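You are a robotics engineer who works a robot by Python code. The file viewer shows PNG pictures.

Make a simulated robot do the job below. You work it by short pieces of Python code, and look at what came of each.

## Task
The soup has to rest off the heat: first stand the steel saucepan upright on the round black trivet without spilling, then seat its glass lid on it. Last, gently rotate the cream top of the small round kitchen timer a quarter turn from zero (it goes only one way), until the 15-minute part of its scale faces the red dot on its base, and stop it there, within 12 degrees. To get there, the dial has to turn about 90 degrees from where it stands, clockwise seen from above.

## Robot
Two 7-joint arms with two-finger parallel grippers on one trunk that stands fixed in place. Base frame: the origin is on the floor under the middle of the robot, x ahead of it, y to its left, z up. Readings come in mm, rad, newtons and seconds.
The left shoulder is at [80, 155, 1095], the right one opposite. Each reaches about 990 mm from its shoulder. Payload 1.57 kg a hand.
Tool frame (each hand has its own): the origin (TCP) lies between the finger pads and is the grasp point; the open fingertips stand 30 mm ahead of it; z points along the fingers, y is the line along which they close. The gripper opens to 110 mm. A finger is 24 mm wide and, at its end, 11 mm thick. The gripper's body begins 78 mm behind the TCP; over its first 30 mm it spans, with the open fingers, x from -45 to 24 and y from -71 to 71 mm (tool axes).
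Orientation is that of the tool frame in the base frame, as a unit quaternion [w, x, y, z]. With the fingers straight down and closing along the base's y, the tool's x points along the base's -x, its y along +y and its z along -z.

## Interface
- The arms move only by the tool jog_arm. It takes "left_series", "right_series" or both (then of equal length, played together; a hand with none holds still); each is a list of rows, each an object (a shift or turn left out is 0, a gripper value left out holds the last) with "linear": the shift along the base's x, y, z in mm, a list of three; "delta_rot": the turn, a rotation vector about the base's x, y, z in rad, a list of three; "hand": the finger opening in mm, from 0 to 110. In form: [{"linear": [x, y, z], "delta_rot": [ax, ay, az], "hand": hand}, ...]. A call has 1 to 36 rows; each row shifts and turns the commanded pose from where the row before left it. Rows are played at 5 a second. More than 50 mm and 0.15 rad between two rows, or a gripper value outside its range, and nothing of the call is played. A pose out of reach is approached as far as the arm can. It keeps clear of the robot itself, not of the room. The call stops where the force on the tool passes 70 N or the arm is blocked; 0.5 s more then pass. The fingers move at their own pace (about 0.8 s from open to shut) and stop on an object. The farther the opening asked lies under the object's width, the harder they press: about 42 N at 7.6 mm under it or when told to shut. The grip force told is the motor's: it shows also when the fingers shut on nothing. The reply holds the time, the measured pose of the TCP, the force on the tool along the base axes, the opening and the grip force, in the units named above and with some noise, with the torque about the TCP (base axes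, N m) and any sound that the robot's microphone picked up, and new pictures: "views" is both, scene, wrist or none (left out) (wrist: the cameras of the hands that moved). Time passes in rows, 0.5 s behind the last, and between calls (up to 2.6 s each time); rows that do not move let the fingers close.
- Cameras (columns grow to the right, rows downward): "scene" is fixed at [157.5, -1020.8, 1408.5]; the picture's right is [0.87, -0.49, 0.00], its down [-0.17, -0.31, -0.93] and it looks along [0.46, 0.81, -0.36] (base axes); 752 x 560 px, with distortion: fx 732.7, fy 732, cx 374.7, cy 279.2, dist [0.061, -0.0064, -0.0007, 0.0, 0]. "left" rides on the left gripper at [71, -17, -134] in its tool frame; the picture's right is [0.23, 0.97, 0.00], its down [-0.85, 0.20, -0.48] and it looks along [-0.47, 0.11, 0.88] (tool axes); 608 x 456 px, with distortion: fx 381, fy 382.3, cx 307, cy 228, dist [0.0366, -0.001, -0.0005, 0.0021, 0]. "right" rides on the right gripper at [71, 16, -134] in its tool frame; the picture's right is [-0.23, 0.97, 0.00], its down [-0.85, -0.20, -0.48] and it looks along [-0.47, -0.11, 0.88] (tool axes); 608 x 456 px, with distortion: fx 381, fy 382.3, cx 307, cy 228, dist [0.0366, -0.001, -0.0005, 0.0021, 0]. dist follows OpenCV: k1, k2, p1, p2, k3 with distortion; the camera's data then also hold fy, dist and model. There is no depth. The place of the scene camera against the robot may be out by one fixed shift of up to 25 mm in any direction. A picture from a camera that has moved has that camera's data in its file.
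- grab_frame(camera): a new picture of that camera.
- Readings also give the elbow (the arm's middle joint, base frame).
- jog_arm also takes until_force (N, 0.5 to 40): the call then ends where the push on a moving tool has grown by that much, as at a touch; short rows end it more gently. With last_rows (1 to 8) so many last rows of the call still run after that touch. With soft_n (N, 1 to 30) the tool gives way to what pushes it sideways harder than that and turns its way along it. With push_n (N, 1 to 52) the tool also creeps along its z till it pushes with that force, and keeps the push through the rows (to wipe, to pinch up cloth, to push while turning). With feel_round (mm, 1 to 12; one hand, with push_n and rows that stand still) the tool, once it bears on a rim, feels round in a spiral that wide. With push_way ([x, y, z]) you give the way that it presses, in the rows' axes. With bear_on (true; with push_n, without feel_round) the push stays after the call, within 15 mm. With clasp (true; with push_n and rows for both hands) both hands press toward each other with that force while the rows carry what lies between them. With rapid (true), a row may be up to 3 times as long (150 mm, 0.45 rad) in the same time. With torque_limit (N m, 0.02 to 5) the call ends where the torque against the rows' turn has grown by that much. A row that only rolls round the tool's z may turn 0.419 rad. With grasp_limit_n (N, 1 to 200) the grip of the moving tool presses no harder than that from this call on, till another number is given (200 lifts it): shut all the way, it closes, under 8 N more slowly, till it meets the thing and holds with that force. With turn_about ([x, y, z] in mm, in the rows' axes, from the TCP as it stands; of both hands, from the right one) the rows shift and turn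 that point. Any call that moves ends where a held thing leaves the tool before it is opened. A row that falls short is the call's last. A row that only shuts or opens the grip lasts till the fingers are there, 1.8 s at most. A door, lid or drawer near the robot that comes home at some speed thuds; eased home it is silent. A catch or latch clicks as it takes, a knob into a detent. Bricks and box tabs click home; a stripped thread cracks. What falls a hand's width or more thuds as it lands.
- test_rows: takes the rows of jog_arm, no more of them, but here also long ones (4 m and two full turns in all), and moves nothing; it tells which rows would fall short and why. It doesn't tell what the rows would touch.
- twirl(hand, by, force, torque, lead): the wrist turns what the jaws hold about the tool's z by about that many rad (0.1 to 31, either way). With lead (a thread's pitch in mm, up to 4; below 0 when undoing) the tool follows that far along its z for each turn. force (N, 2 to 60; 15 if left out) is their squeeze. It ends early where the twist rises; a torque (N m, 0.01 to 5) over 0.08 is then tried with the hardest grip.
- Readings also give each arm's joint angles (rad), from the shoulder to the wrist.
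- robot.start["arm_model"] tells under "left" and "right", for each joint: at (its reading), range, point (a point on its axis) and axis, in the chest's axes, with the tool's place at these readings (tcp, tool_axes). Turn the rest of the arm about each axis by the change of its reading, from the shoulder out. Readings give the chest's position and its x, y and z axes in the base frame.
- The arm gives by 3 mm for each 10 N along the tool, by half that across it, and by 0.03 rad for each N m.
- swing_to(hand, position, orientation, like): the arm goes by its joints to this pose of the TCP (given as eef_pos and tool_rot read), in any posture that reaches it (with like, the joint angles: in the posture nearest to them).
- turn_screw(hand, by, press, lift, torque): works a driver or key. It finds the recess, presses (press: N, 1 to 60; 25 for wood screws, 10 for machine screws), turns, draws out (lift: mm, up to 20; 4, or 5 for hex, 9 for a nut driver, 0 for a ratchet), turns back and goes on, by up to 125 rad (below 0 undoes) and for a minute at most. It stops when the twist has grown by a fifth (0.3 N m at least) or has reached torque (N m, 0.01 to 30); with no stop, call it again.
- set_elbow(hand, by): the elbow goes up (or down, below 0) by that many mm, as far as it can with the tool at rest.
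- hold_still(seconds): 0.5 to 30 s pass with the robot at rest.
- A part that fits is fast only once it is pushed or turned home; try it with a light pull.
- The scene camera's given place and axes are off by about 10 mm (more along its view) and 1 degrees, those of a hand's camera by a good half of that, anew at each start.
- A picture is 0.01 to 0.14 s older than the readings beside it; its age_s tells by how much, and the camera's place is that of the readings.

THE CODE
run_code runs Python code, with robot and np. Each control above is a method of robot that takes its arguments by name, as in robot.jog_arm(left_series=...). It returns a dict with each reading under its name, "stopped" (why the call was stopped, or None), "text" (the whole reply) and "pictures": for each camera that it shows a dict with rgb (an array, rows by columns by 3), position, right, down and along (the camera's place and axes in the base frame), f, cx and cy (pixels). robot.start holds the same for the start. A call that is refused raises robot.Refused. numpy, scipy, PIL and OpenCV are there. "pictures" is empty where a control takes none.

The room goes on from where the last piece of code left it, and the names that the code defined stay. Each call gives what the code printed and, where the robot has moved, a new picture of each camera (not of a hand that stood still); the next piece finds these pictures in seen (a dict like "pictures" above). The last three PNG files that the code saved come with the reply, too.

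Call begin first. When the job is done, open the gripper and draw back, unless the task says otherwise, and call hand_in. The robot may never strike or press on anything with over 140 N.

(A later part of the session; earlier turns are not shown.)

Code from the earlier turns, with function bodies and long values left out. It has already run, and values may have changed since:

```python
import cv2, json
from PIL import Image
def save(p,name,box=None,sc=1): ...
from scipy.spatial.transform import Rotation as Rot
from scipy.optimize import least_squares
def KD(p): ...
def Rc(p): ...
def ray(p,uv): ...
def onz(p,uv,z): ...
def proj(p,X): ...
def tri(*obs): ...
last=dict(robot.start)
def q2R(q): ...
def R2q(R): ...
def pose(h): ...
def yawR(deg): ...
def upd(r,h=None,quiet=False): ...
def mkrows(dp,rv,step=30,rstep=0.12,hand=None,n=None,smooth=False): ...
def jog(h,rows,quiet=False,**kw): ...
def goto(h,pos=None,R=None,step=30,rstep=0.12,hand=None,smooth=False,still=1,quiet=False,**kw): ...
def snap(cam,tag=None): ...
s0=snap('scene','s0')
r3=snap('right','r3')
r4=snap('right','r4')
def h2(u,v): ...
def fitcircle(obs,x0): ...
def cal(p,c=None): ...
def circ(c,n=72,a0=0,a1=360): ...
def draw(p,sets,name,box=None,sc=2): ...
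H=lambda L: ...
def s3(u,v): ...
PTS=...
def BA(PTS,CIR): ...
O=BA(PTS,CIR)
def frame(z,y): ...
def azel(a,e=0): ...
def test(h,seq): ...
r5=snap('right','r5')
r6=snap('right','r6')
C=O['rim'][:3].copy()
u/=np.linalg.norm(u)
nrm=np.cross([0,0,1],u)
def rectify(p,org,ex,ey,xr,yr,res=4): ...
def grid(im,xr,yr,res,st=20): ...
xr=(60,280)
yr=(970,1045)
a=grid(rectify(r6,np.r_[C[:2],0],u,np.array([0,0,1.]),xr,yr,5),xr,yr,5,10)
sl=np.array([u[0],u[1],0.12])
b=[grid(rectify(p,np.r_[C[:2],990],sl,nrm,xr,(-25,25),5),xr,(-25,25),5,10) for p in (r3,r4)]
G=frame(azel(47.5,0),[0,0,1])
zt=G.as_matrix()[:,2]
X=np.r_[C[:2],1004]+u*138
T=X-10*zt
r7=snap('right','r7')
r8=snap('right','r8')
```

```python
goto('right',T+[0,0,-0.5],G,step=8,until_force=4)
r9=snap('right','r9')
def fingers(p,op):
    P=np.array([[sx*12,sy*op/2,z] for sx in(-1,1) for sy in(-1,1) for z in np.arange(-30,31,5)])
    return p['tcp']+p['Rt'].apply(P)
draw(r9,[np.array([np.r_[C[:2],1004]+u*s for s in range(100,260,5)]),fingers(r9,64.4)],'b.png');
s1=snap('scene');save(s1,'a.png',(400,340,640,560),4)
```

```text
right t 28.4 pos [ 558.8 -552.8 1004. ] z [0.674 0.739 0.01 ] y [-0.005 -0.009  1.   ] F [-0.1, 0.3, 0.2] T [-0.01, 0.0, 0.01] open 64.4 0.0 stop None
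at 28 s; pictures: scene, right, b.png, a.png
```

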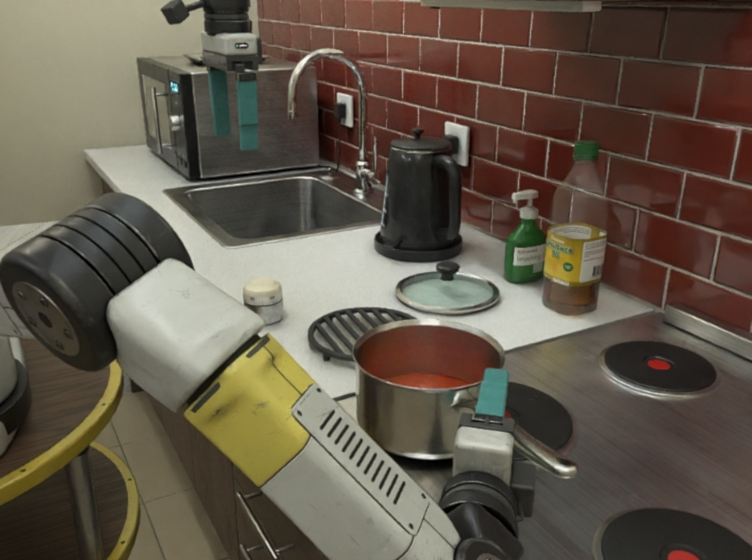

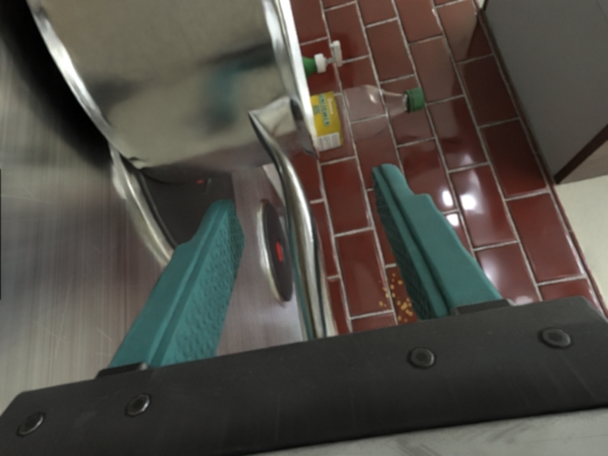

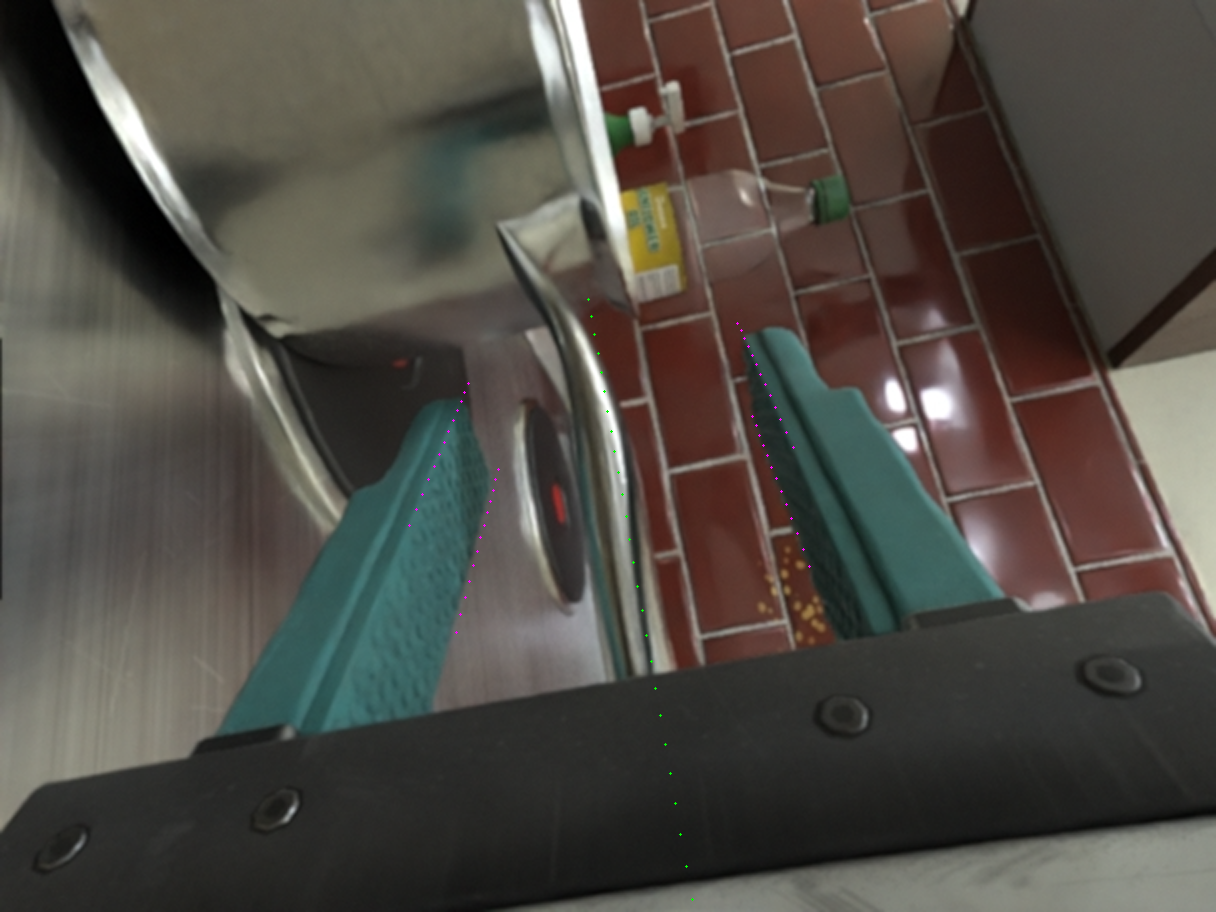

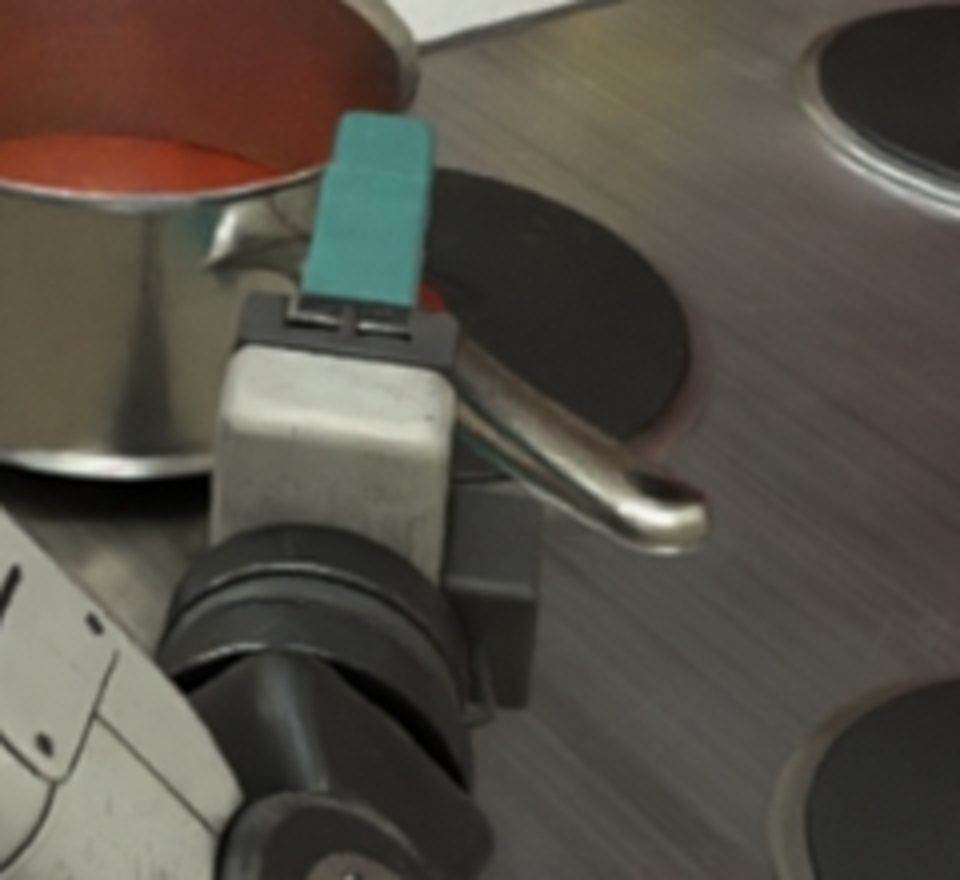

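```python
jog('right',[{'linear':(zt*2.5).tolist()}]*2+[{}],until_force=4)
jog('right',[{'hand':30},{},{}])
jog('right',[{'hand':20},{},{}])
jog('right',[{'hand':14},{},{}])
r10=snap('right','r10');save(r10,'a.png',None,2)
```

```text
right t 29.2 pos [ 562.8 -550.7 1003. ] z [0.674 0.739 0.01 ] y [-0.005 -0.009  1.   ] F [0.3, 0.5, -0.7] T [0.01, 0.0, -0.02] open 64.4 0.0 stop None
right t 30.4 pos [ 563.3 -549.8 1003.2] z [0.674 0.739 0.01 ] y [-0.005 -0.009  1.   ] F [-0.3, -0.7, 0.1] T [-0.02, 0.03, 0.03] open 30.6 0.0 stop None
    left_mean force: [0.09, 0.15, -0.04]
    right_mean force: [-0.25, -0.22, -0.05]
right t 32.0 pos [ 562.7 -550.5 1003.6] z [0.674 0.739 0.012] y [-0.01  -0.007  1.   ] F [0.3, 0.3, -0.5] T [0.0, 0.0, 0.02] open 20.4 0.2 stop None
    left_mean force: [0.0, -0.09, 0.11]
    right_mean force: [-0.04, 0.08, 0.06]
right t 33.0 pos [ 562.7 -550.5 1003.2] z [0.673 0.74  0.01 ] y [-0.006 -0.008  1.   ] F [0.9, -0.2, 0.8] T [-0.01, 0.01, -0.02] open 14.5 0.4 stop None
    left_mean force: [-0.1, -0.07, -0.22]
    right_mean force: [-0.06, -0.01, 0.18]
at 33 s; pictures: scene, right, a.png
```

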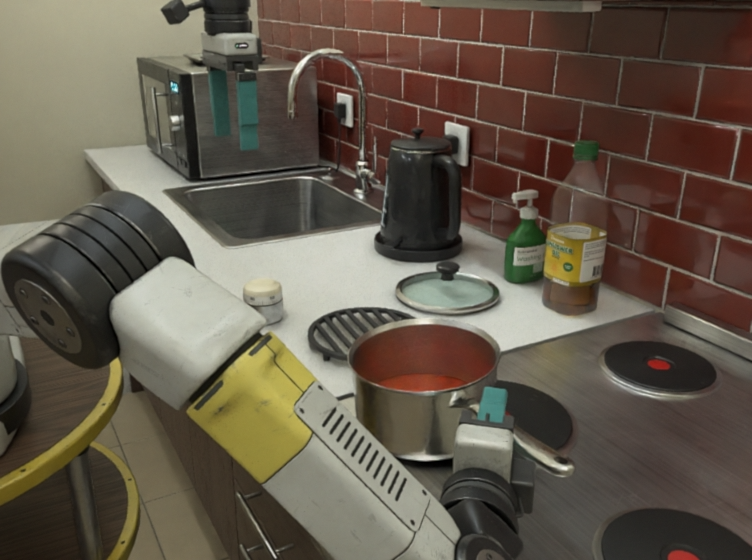

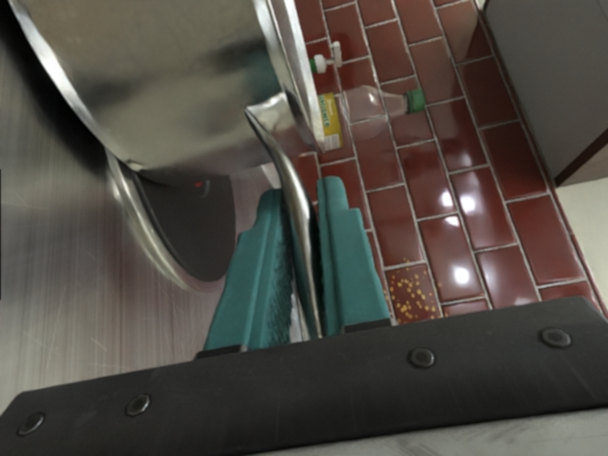

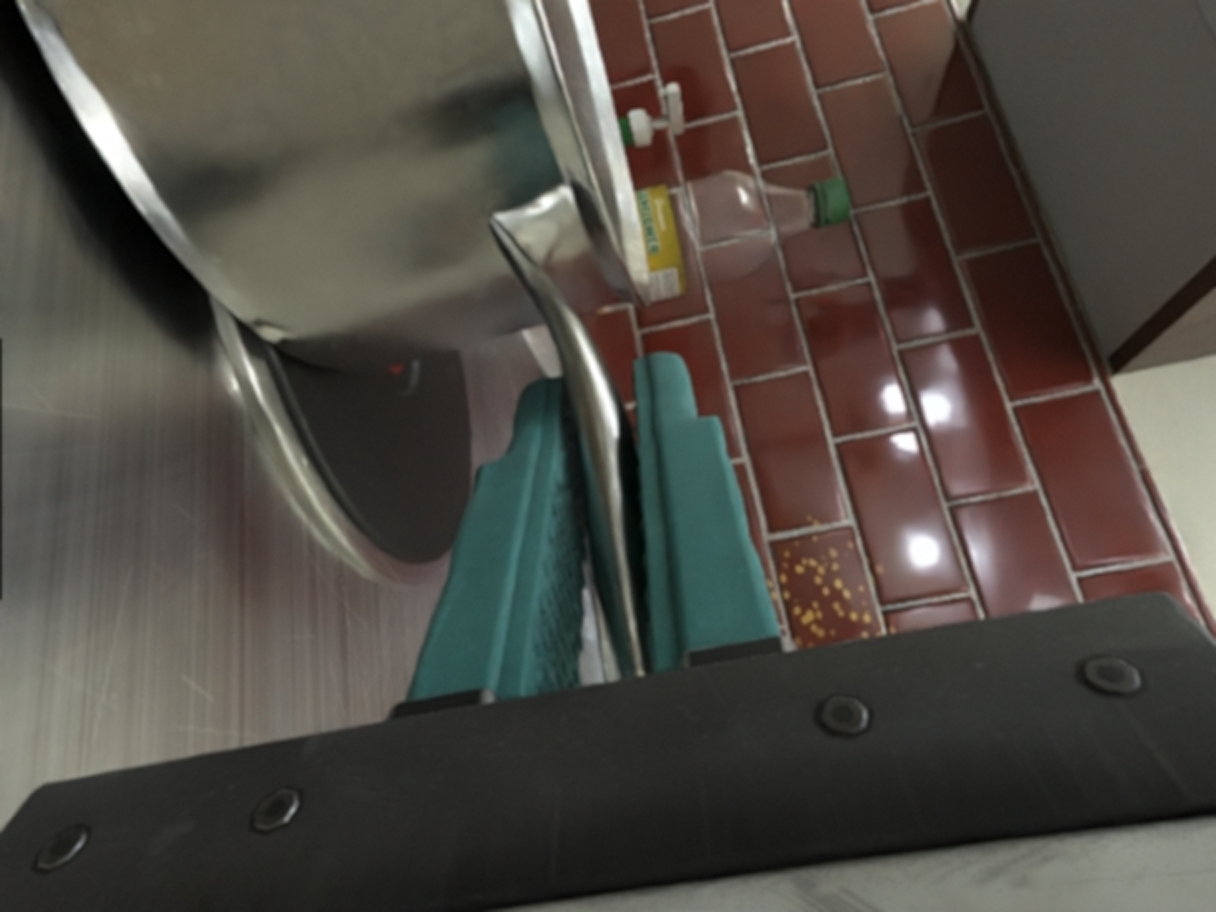

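```python
jog('right',[{'hand':10},{},{}])
jog('right',[{'hand':0},{},{},{},{}])
r11=snap('right','r11');save(r11,'a.png',None,2)
s2=snap('scene');draw(s2,[circ(O['rim'])],'b.png',(320,290,600,500),4);
```

```text
right t 34.2 pos [ 563.  -549.3 1003.3] z [0.673 0.74  0.009] y [-0.004 -0.009  1.   ] F [0.1, -0.3, 1.4] T [-0.1, 0.05, 0.04] open 13.2 16.6 stop None
    left_mean force: [0.01, -0.21, 0.09]
    right_mean force: [-0.5, 0.04, 0.68]
right t 35.5 pos [ 562.8 -549.  1003.7] z [0.674 0.739 0.002] y [-0.002 -0.001  1.   ] F [1.1, 1.8, 1.1] T [-0.25, -0.04, -0.06] open 12.6 41.8 stop None
    left_mean force: [-0.2, -0.1, -0.09]
    right_mean force: [0.36, 0.94, 0.14]
at 35 s; pictures: scene, a.png, b.png
```

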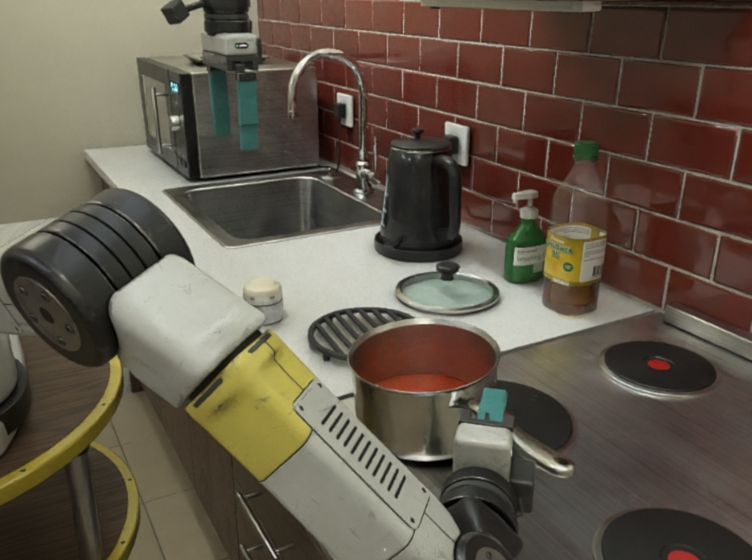

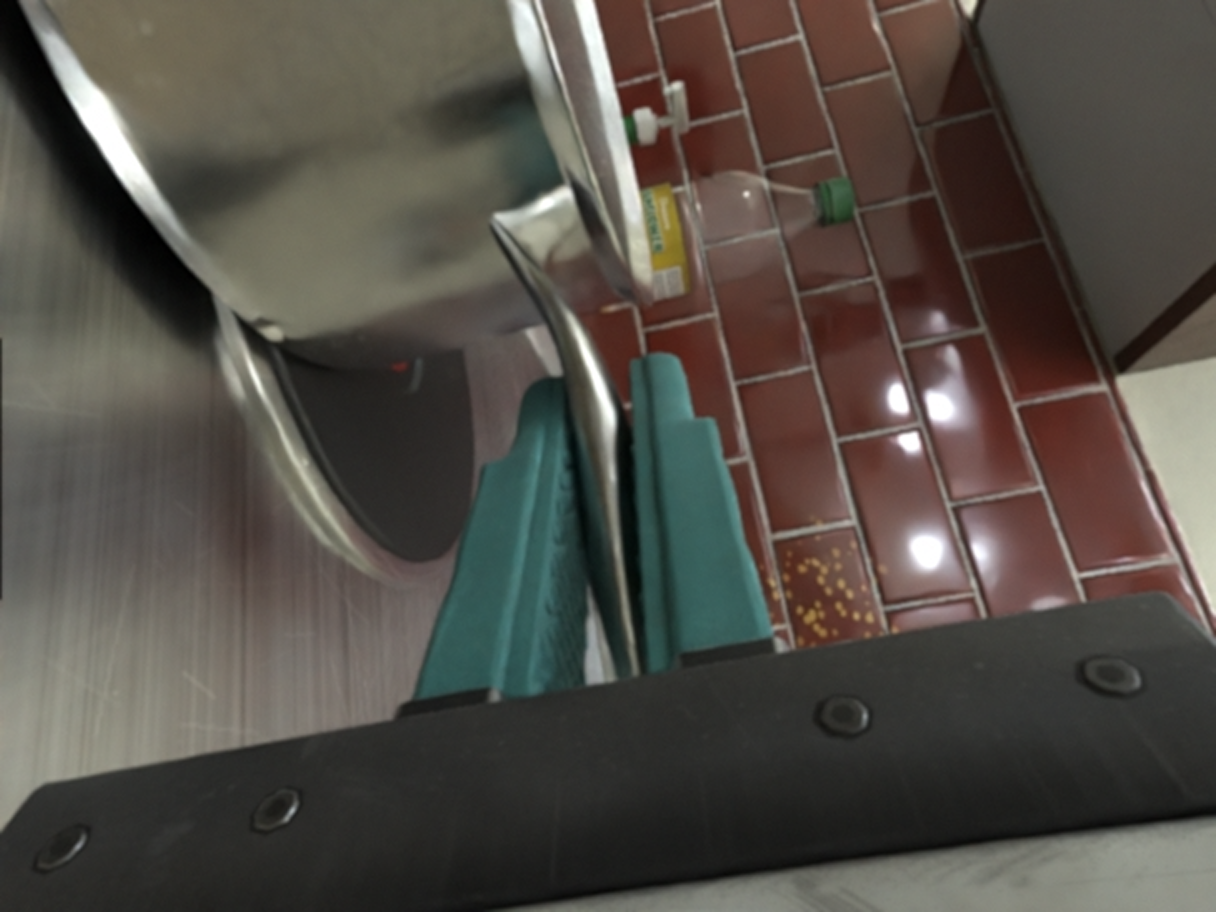

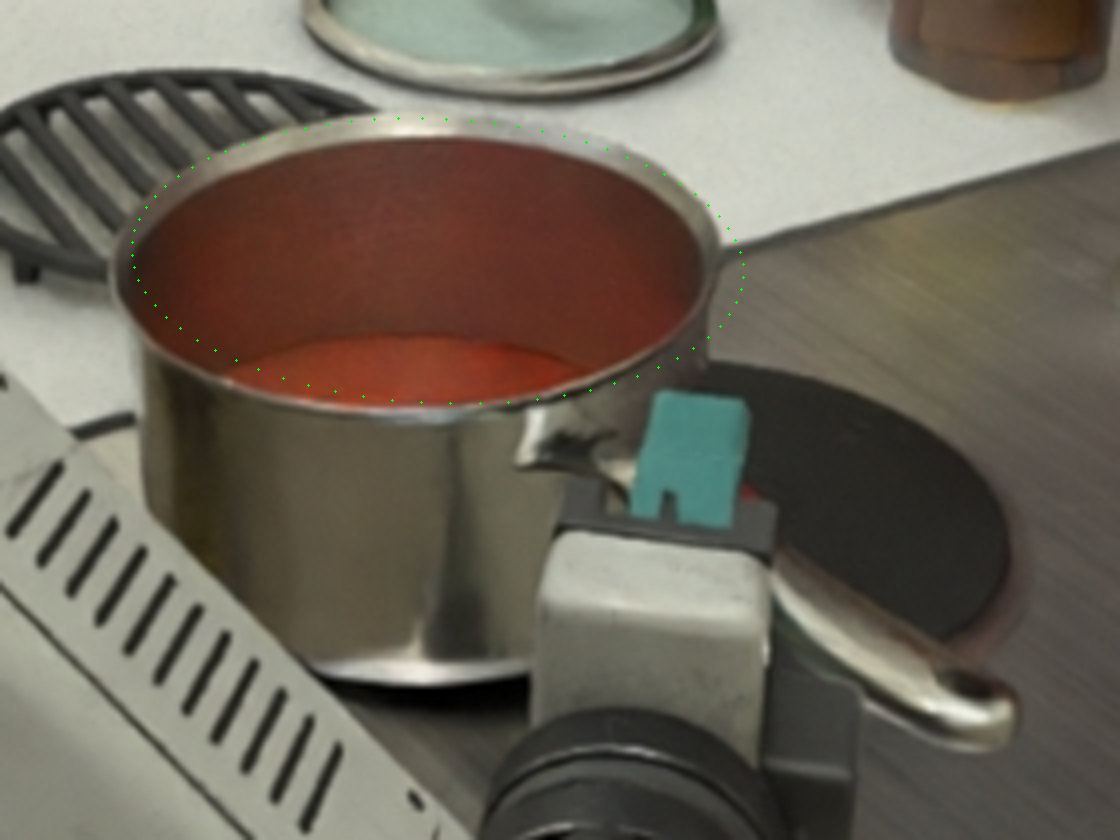

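```python
jog('right',[{'linear':[0,0,2]}]*5+[{},{},{}])
r12=snap('right','r12')
jog('right',[{'linear':[0,0,3]}]*4+[{},{},{}])
r13=snap('right','r13');save(r13,'a.png',None,2)
print(last['right_joint angles'])
```

```text
right t 37.1 pos [ 563.5 -550.1 1010.6] z [ 0.673  0.74  -0.018] y [0.002 0.022 1.   ] F [0.7, -0.2, -8.4] T [-1.03, 0.07, 0.02] open 12.7 42.3 stop None
    left_mean force: [0.07, 0.23, 0.18]
    right_mean force: [0.52, 0.17, -8.46]
right t 38.8 pos [ 563.3 -549.5 1024.1] z [ 0.674  0.739 -0.001] y [-0.001  0.002  1.   ] F [-0.3, -0.3, -8.5] T [-1.02, 0.09, 0.01] open 12.7 42.3 stop None
    left_mean force: [0.0, -0.12, 0.07]
    right_mean force: [0.02, -0.17, -8.48]
[1.203, 0.995, 0.26, 1.183, 1.121, 1.649, -0.707]
at 39 s; pictures: scene, right, a.png
```

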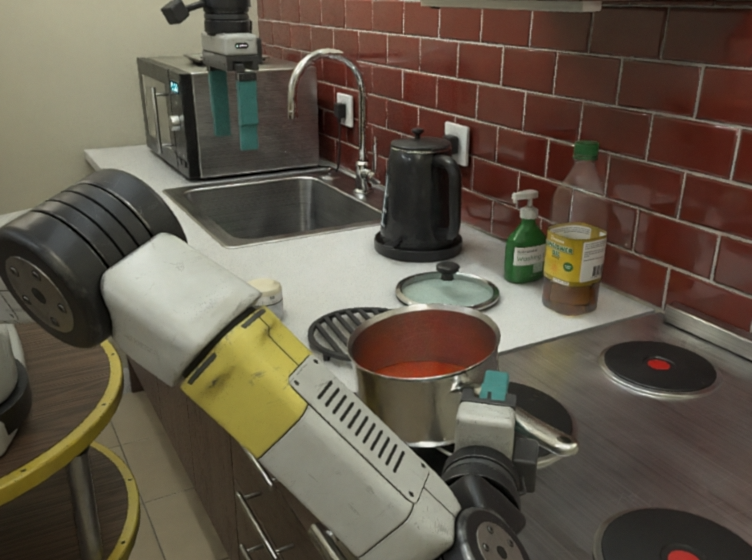

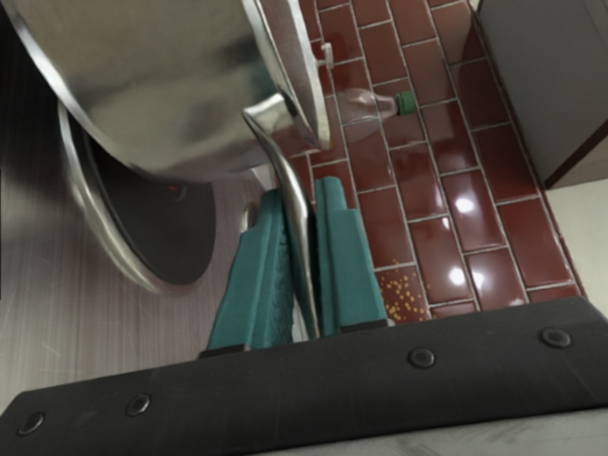

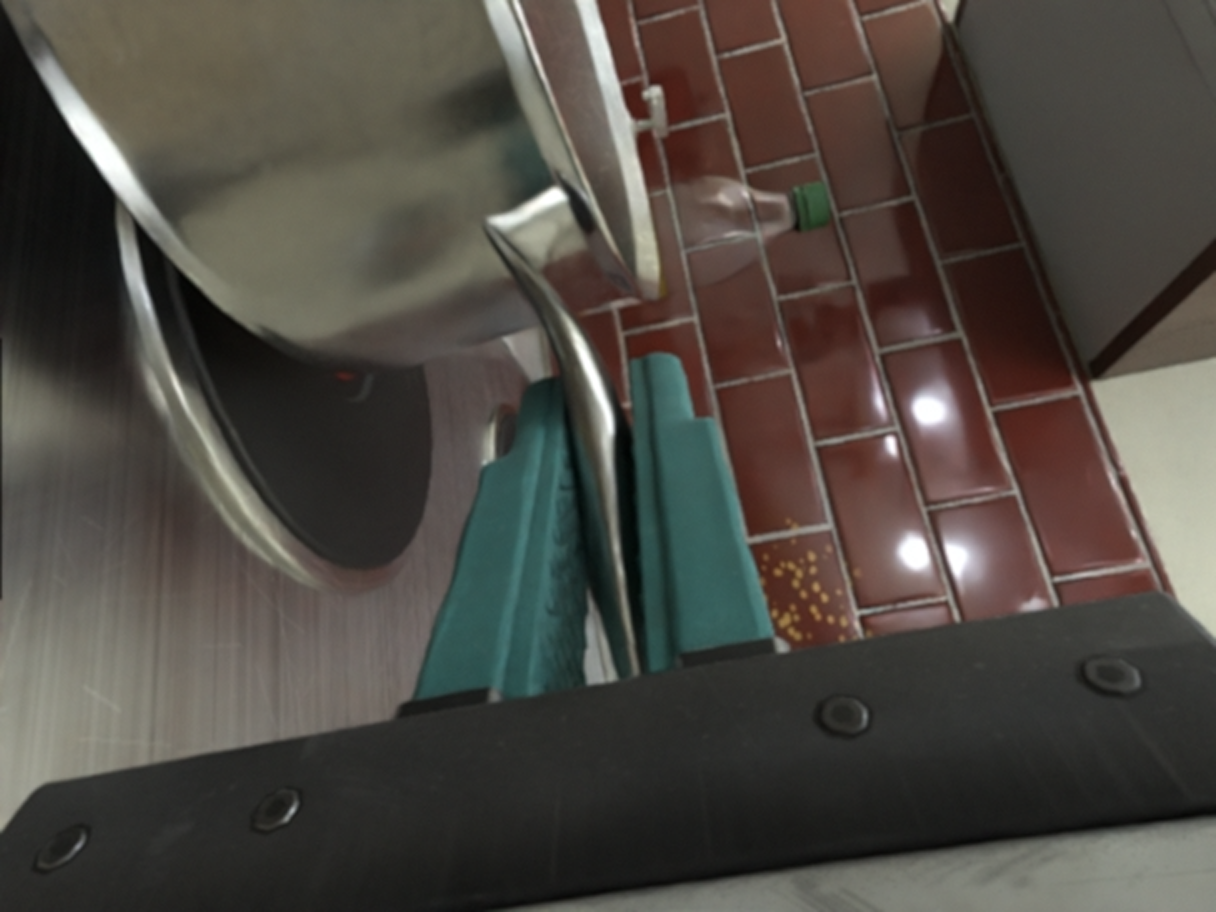

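```python
jog('right',mkrows([0,0,40],[0,0,0],step=8,smooth=True)+[{},{}])
goto('left',[540,-250,1250],yawR(-60),step=40)
l4=snap('left','l4');s3_=snap('scene');r14=snap('right')
save(l4,'a.png',None,2);save(s3_,'b.png',(320,240,600,450),4)
print(pose('right')[0],last['right_opening'],last['right_ft_torque'])
```

```text
right t 41.9 pos [ 565.3 -549.5 1063.6] z [0.675 0.738 0.004] y [-0.002 -0.004  1.   ] F [-0.2, -0.8, -8.4] T [-1.06, 0.04, -0.01] open 12.7 41.7 stop None
    left_mean force: [0.06, -0.03, 0.0]
    right_mean force: [-0.04, 0.01, -8.24]
left t 44.2 pos [ 539.4 -248.7 1249.7] z [ 0.002 -0.004 -1.   ] y [0.866 0.5   0.   ] F [0.7, -0.9, 0.1] T [0.0, 0.03, 0.0] open 110.1 0.1 stop None
[ 564.1 -549.4 1065.3] 12.7 [-1.03, 0.05, 0.04]
at 44 s; pictures: scene, right, left, a.png, b.png
```

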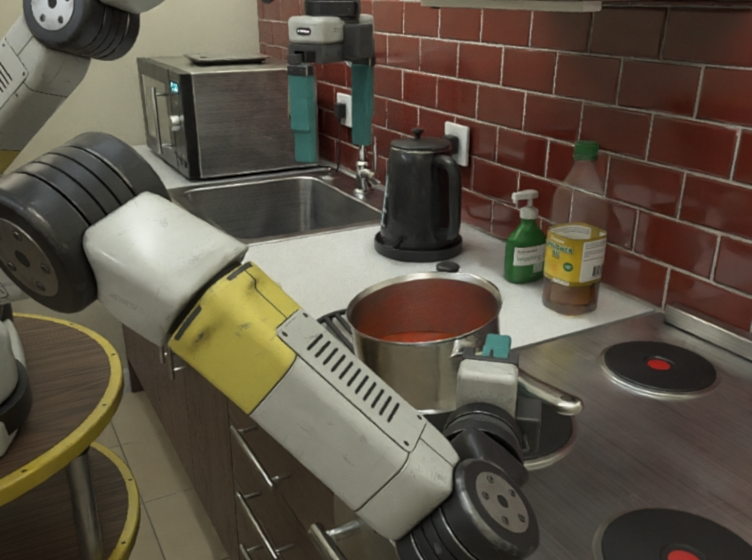

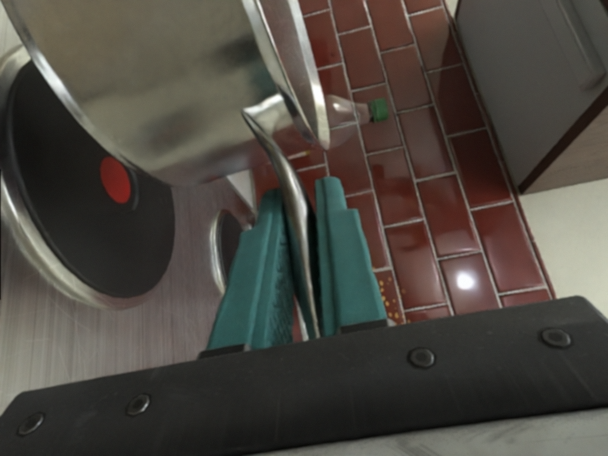

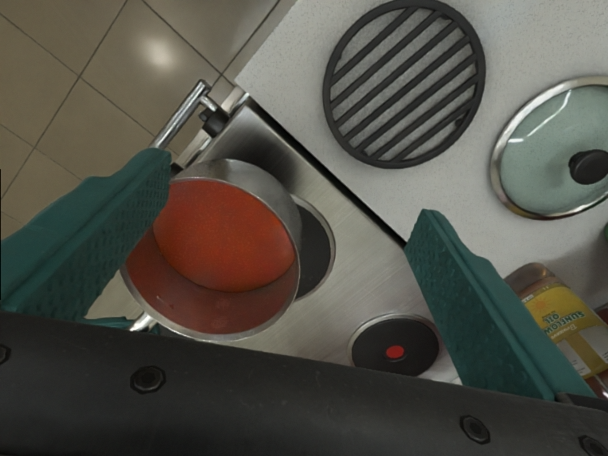

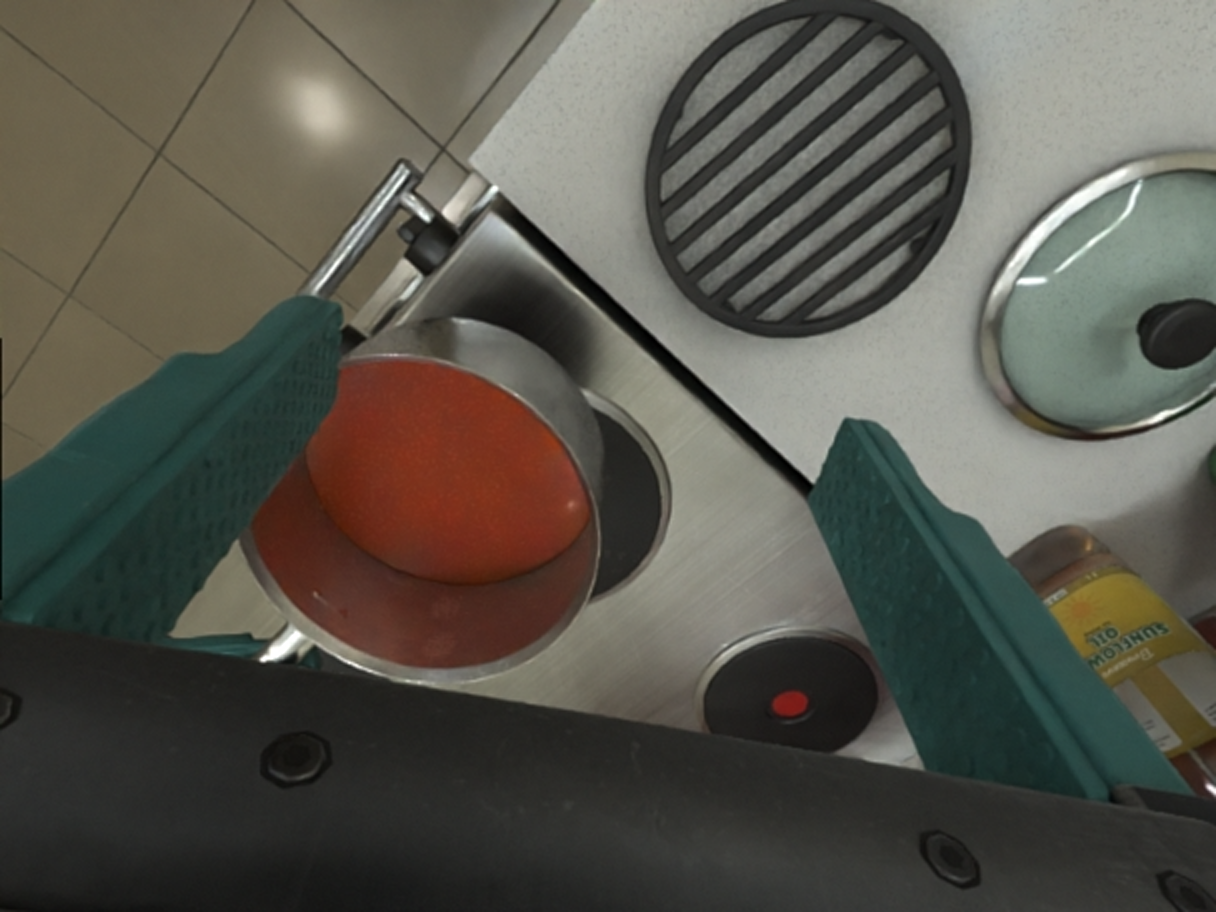

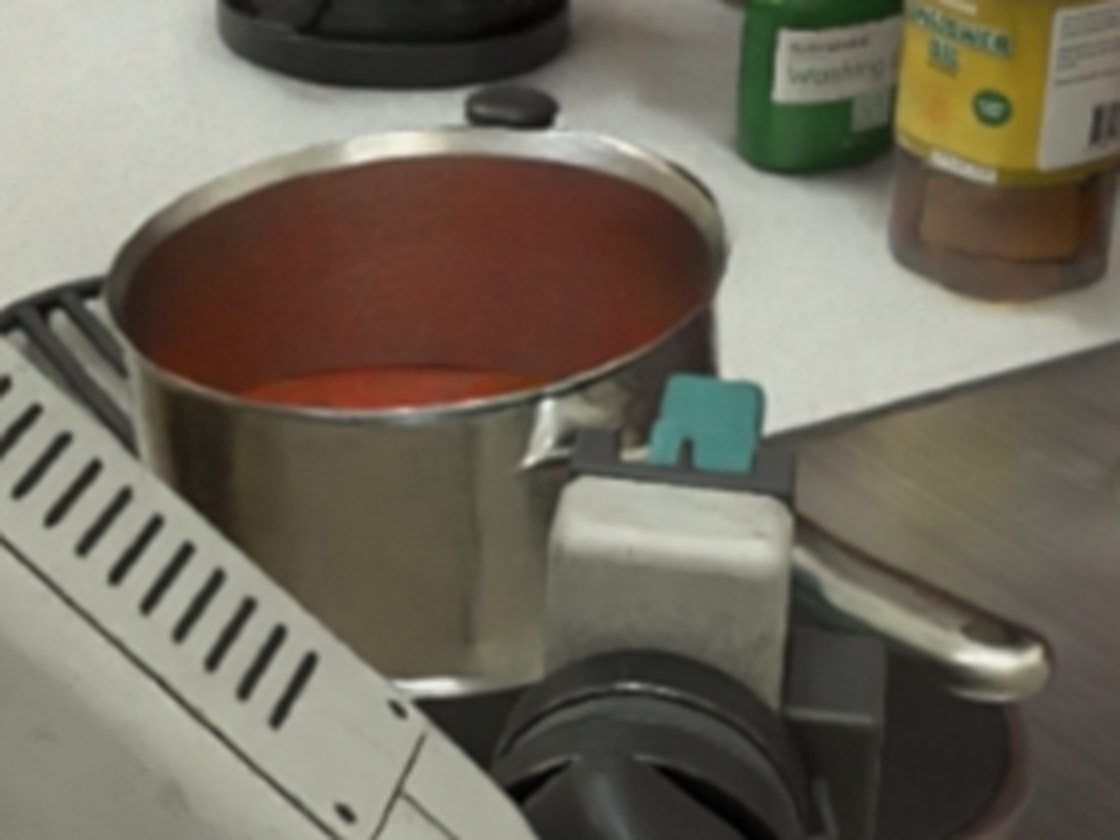

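```python
def sb(box,sc): return lambda L:[(box[0]+(u+.5)/sc-.5,box[1]+(v+.5)/sc-.5) for u,v in L]
def circ3(c,n,r,N=360):
    n=np.array(n,float);n/=np.linalg.norm(n);e1=np.cross([0,1,0],n);e1/=np.linalg.norm(e1);e2=np.cross(n,e1)
    a=np.linspace(0,2*np.pi,N,endpoint=False)
    return np.array(c)+r*(np.cos(a)[:,None]*e1+np.sin(a)[:,None]*e2)
def curve_res(E,uvs):
    o=[]
    for uv in uvs:
        d=E-uv;i=np.argmin((d**2).sum(1));t=E[(i+1)%len(E)]-E[i-1];t/=np.linalg.norm(t)
        o.append(t[0]*d[i,1]-t[1]*d[i,0])
    return o
def fit3(obs,c0,r,freer=False,level=False):
    def res(x):
        X=circ3(x[:3],[x[3],x[4],1],x[5]);o=[]
        for p,uvs in obs: o+=curve_res(proj(cal(p),X),np.array(uvs))
        o.append((x[5]-r)*(0.01 if freer else 10))
        if level: o+=[x[3]*1e4,x[4]*1e4]
        return np.array(o)
    s=least_squares(res,np.r_[c0,0,0,r],x_scale=[1,1,1,.01,.01,1],loss='soft_l1',diff_step=None)
    x=s.x;n=np.array([x[3],x[4],1]);n/=np.linalg.norm(n)
    print('c',x[:3].round(1),'n',n.round(3),'tilt',np.degrees(np.arccos(n[2])).round(1),'r',x[5].round(1),'rms',np.sqrt(np.mean(s.fun**2)).round(2))
    return x[:3],n,x[5]
obs=[(l4,H([(390,354),(480,375),(560,437),(601,535),(570,625),(450,683),(340,659),(270,597),(241,545)])),
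     (s3_,sb((320,240),4)([(104,300),(170,208),(300,149),(470,127),(640,150),(728,245),(680,332),(540,398),(370,420),(200,394),(125,343)]))]
c,n,_=fit3(obs,[570,-410,1075],88.3)
fit3(obs,[570,-410,1075],88.3,True)
draw(l4,[circ3(c,n,88.3,72),circ(O['triv']),O['countc'],O['stovec']],'a.png');draw(r14,[circ3(c,n,88.3,72),circ3(c-n*95,n,80,72)],'b.png');
```

```text
c [ 569.  -405.9 1076.8] n [-0.138  0.016  0.99 ] tilt 8.0 r 88.3 rms 0.56
c [ 569.  -405.9 1076.8] n [-0.138  0.016  0.99 ] tilt 8.0 r 88.3 rms 0.56
at 44 s; pictures: a.png, b.png
```

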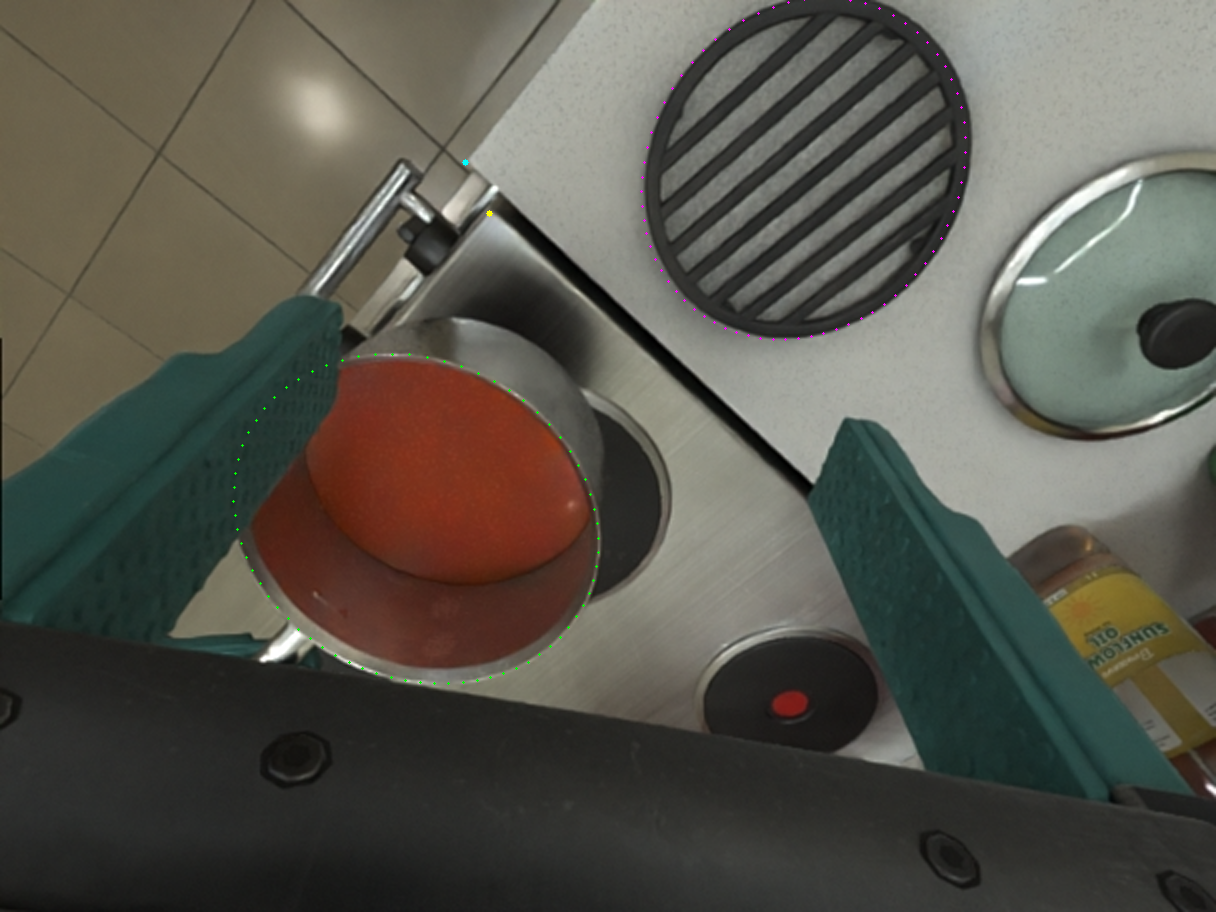

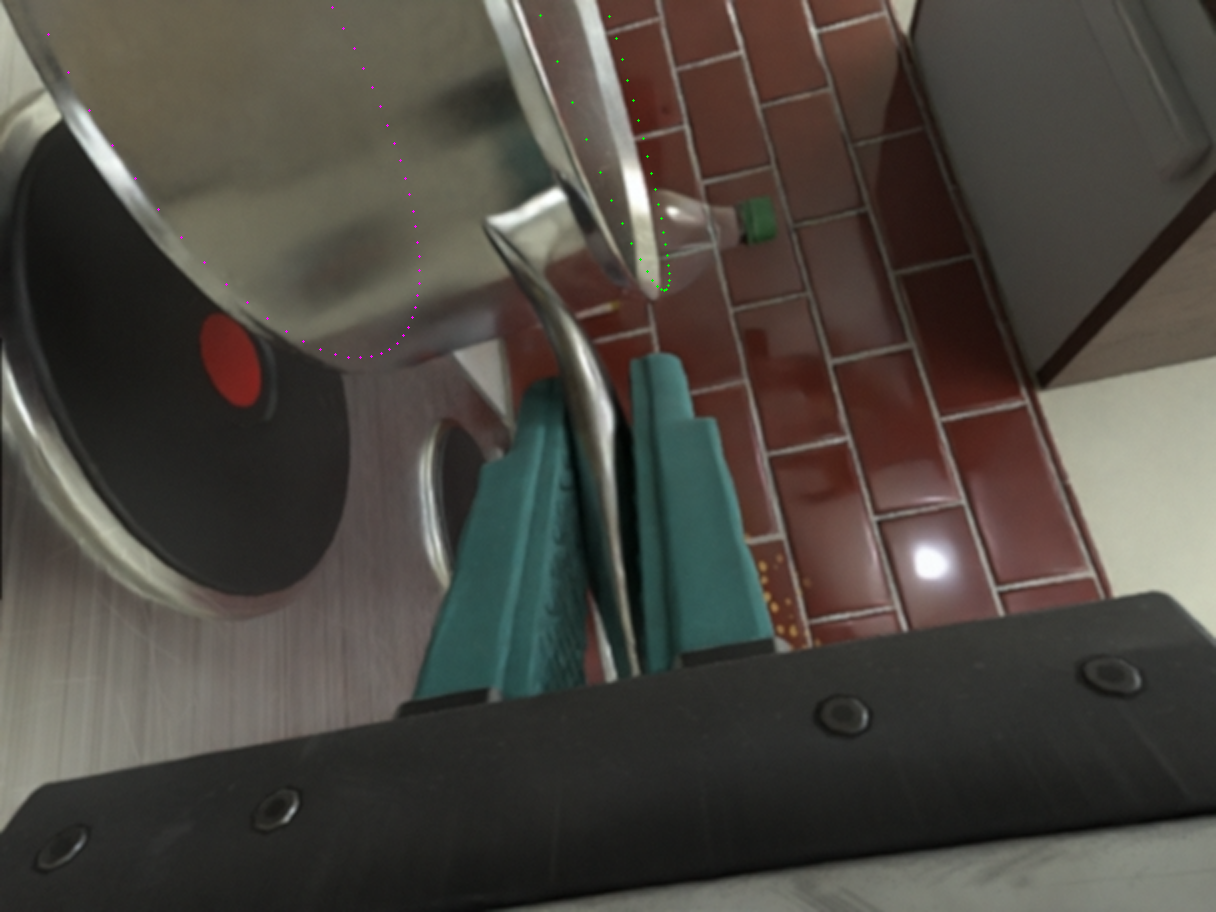

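```python
p,R=r14['tcp'],r14['Rt']
cT=R.inv().apply(c-p); nT=R.inv().apply(n); print(cT,nT)
def levelR(R,nT):
    n=R.apply(nT);ax=np.cross(n,[0,0,1]);return Rot.from_rotvec(ax/np.linalg.norm(ax)*np.arccos(n[2]))*R
G2=levelR(R,nT)
goto('left',[540,-100,1260],yawR(-40),step=40)
goto('right',p,G2,rstep=0.03,smooth=True)
tgt=np.array([O['triv'][0],O['triv'][1],1072])-G2.apply(cT); print(tgt)
test('right',[(tgt,G2),(tgt-[0,0,50],G2)])
goto('right',tgt,G2,step=14,smooth=True,still=3)
print(last['right_joint angles'],last['right_elbow'])
l5=snap('left','l5');s4=snap('scene');r15=snap('right')
p,R=r15['tcp'],r15['Rt'];c=p+R.apply(cT);n=R.apply(nT);print(c,n)
sets=[circ3(c,n,88.3,72),circ(O['triv'])]
draw(l5,sets,'a.png');draw(s4,sets,'b.png',(230,170,510,380),4);draw(r15,sets,'c.png');
```

```text
[ 93.02492865  11.03115204 109.38805575] [ 0.11312358  0.99059226 -0.07700667]
left t 45.5 pos [ 542.1 -100.1 1259.5] z [-0.006 -0.004 -1.   ] y [ 0.645  0.765 -0.007] F [0.5, -0.5, -0.3] T [0.03, 0.03, 0.02] open 110.1 0.1 stop None
right t 47.4 pos [ 566.1 -548.5 1065. ] z [ 0.675  0.735 -0.071] y [ 0.127 -0.021  0.992] F [0.3, -0.1, -8.4] T [-1.07, 0.08, -0.02] open 12.7 42.7 stop None
[ 616.08517507 -313.0195466  1058.97292348]
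every row is in reach
right t 53.7 pos [ 615.3 -312.9 1058.7] z [ 0.665  0.743 -0.079] y [ 0.139 -0.019  0.99 ] F [-0.4, -0.7, -7.9] T [-1.03, 0.06, -0.01] open 12.7 41.8 stop None
    left_mean force: [-0.1, -0.2, -0.15]
    right_mean force: [-0.25, 0.13, -8.46]
[0.983, 0.648, 0.325, 1.878, 1.349, 1.244, -0.887] [237.9, -412.8, 1347.5]
[ 621.32350139 -169.5992339  1071.72606133] [ 3.78427811e-03 -1.51332061e-04  9.99992828e-01]
at 54 s; pictures: scene, right, left, a.png, b.png, c.png
```

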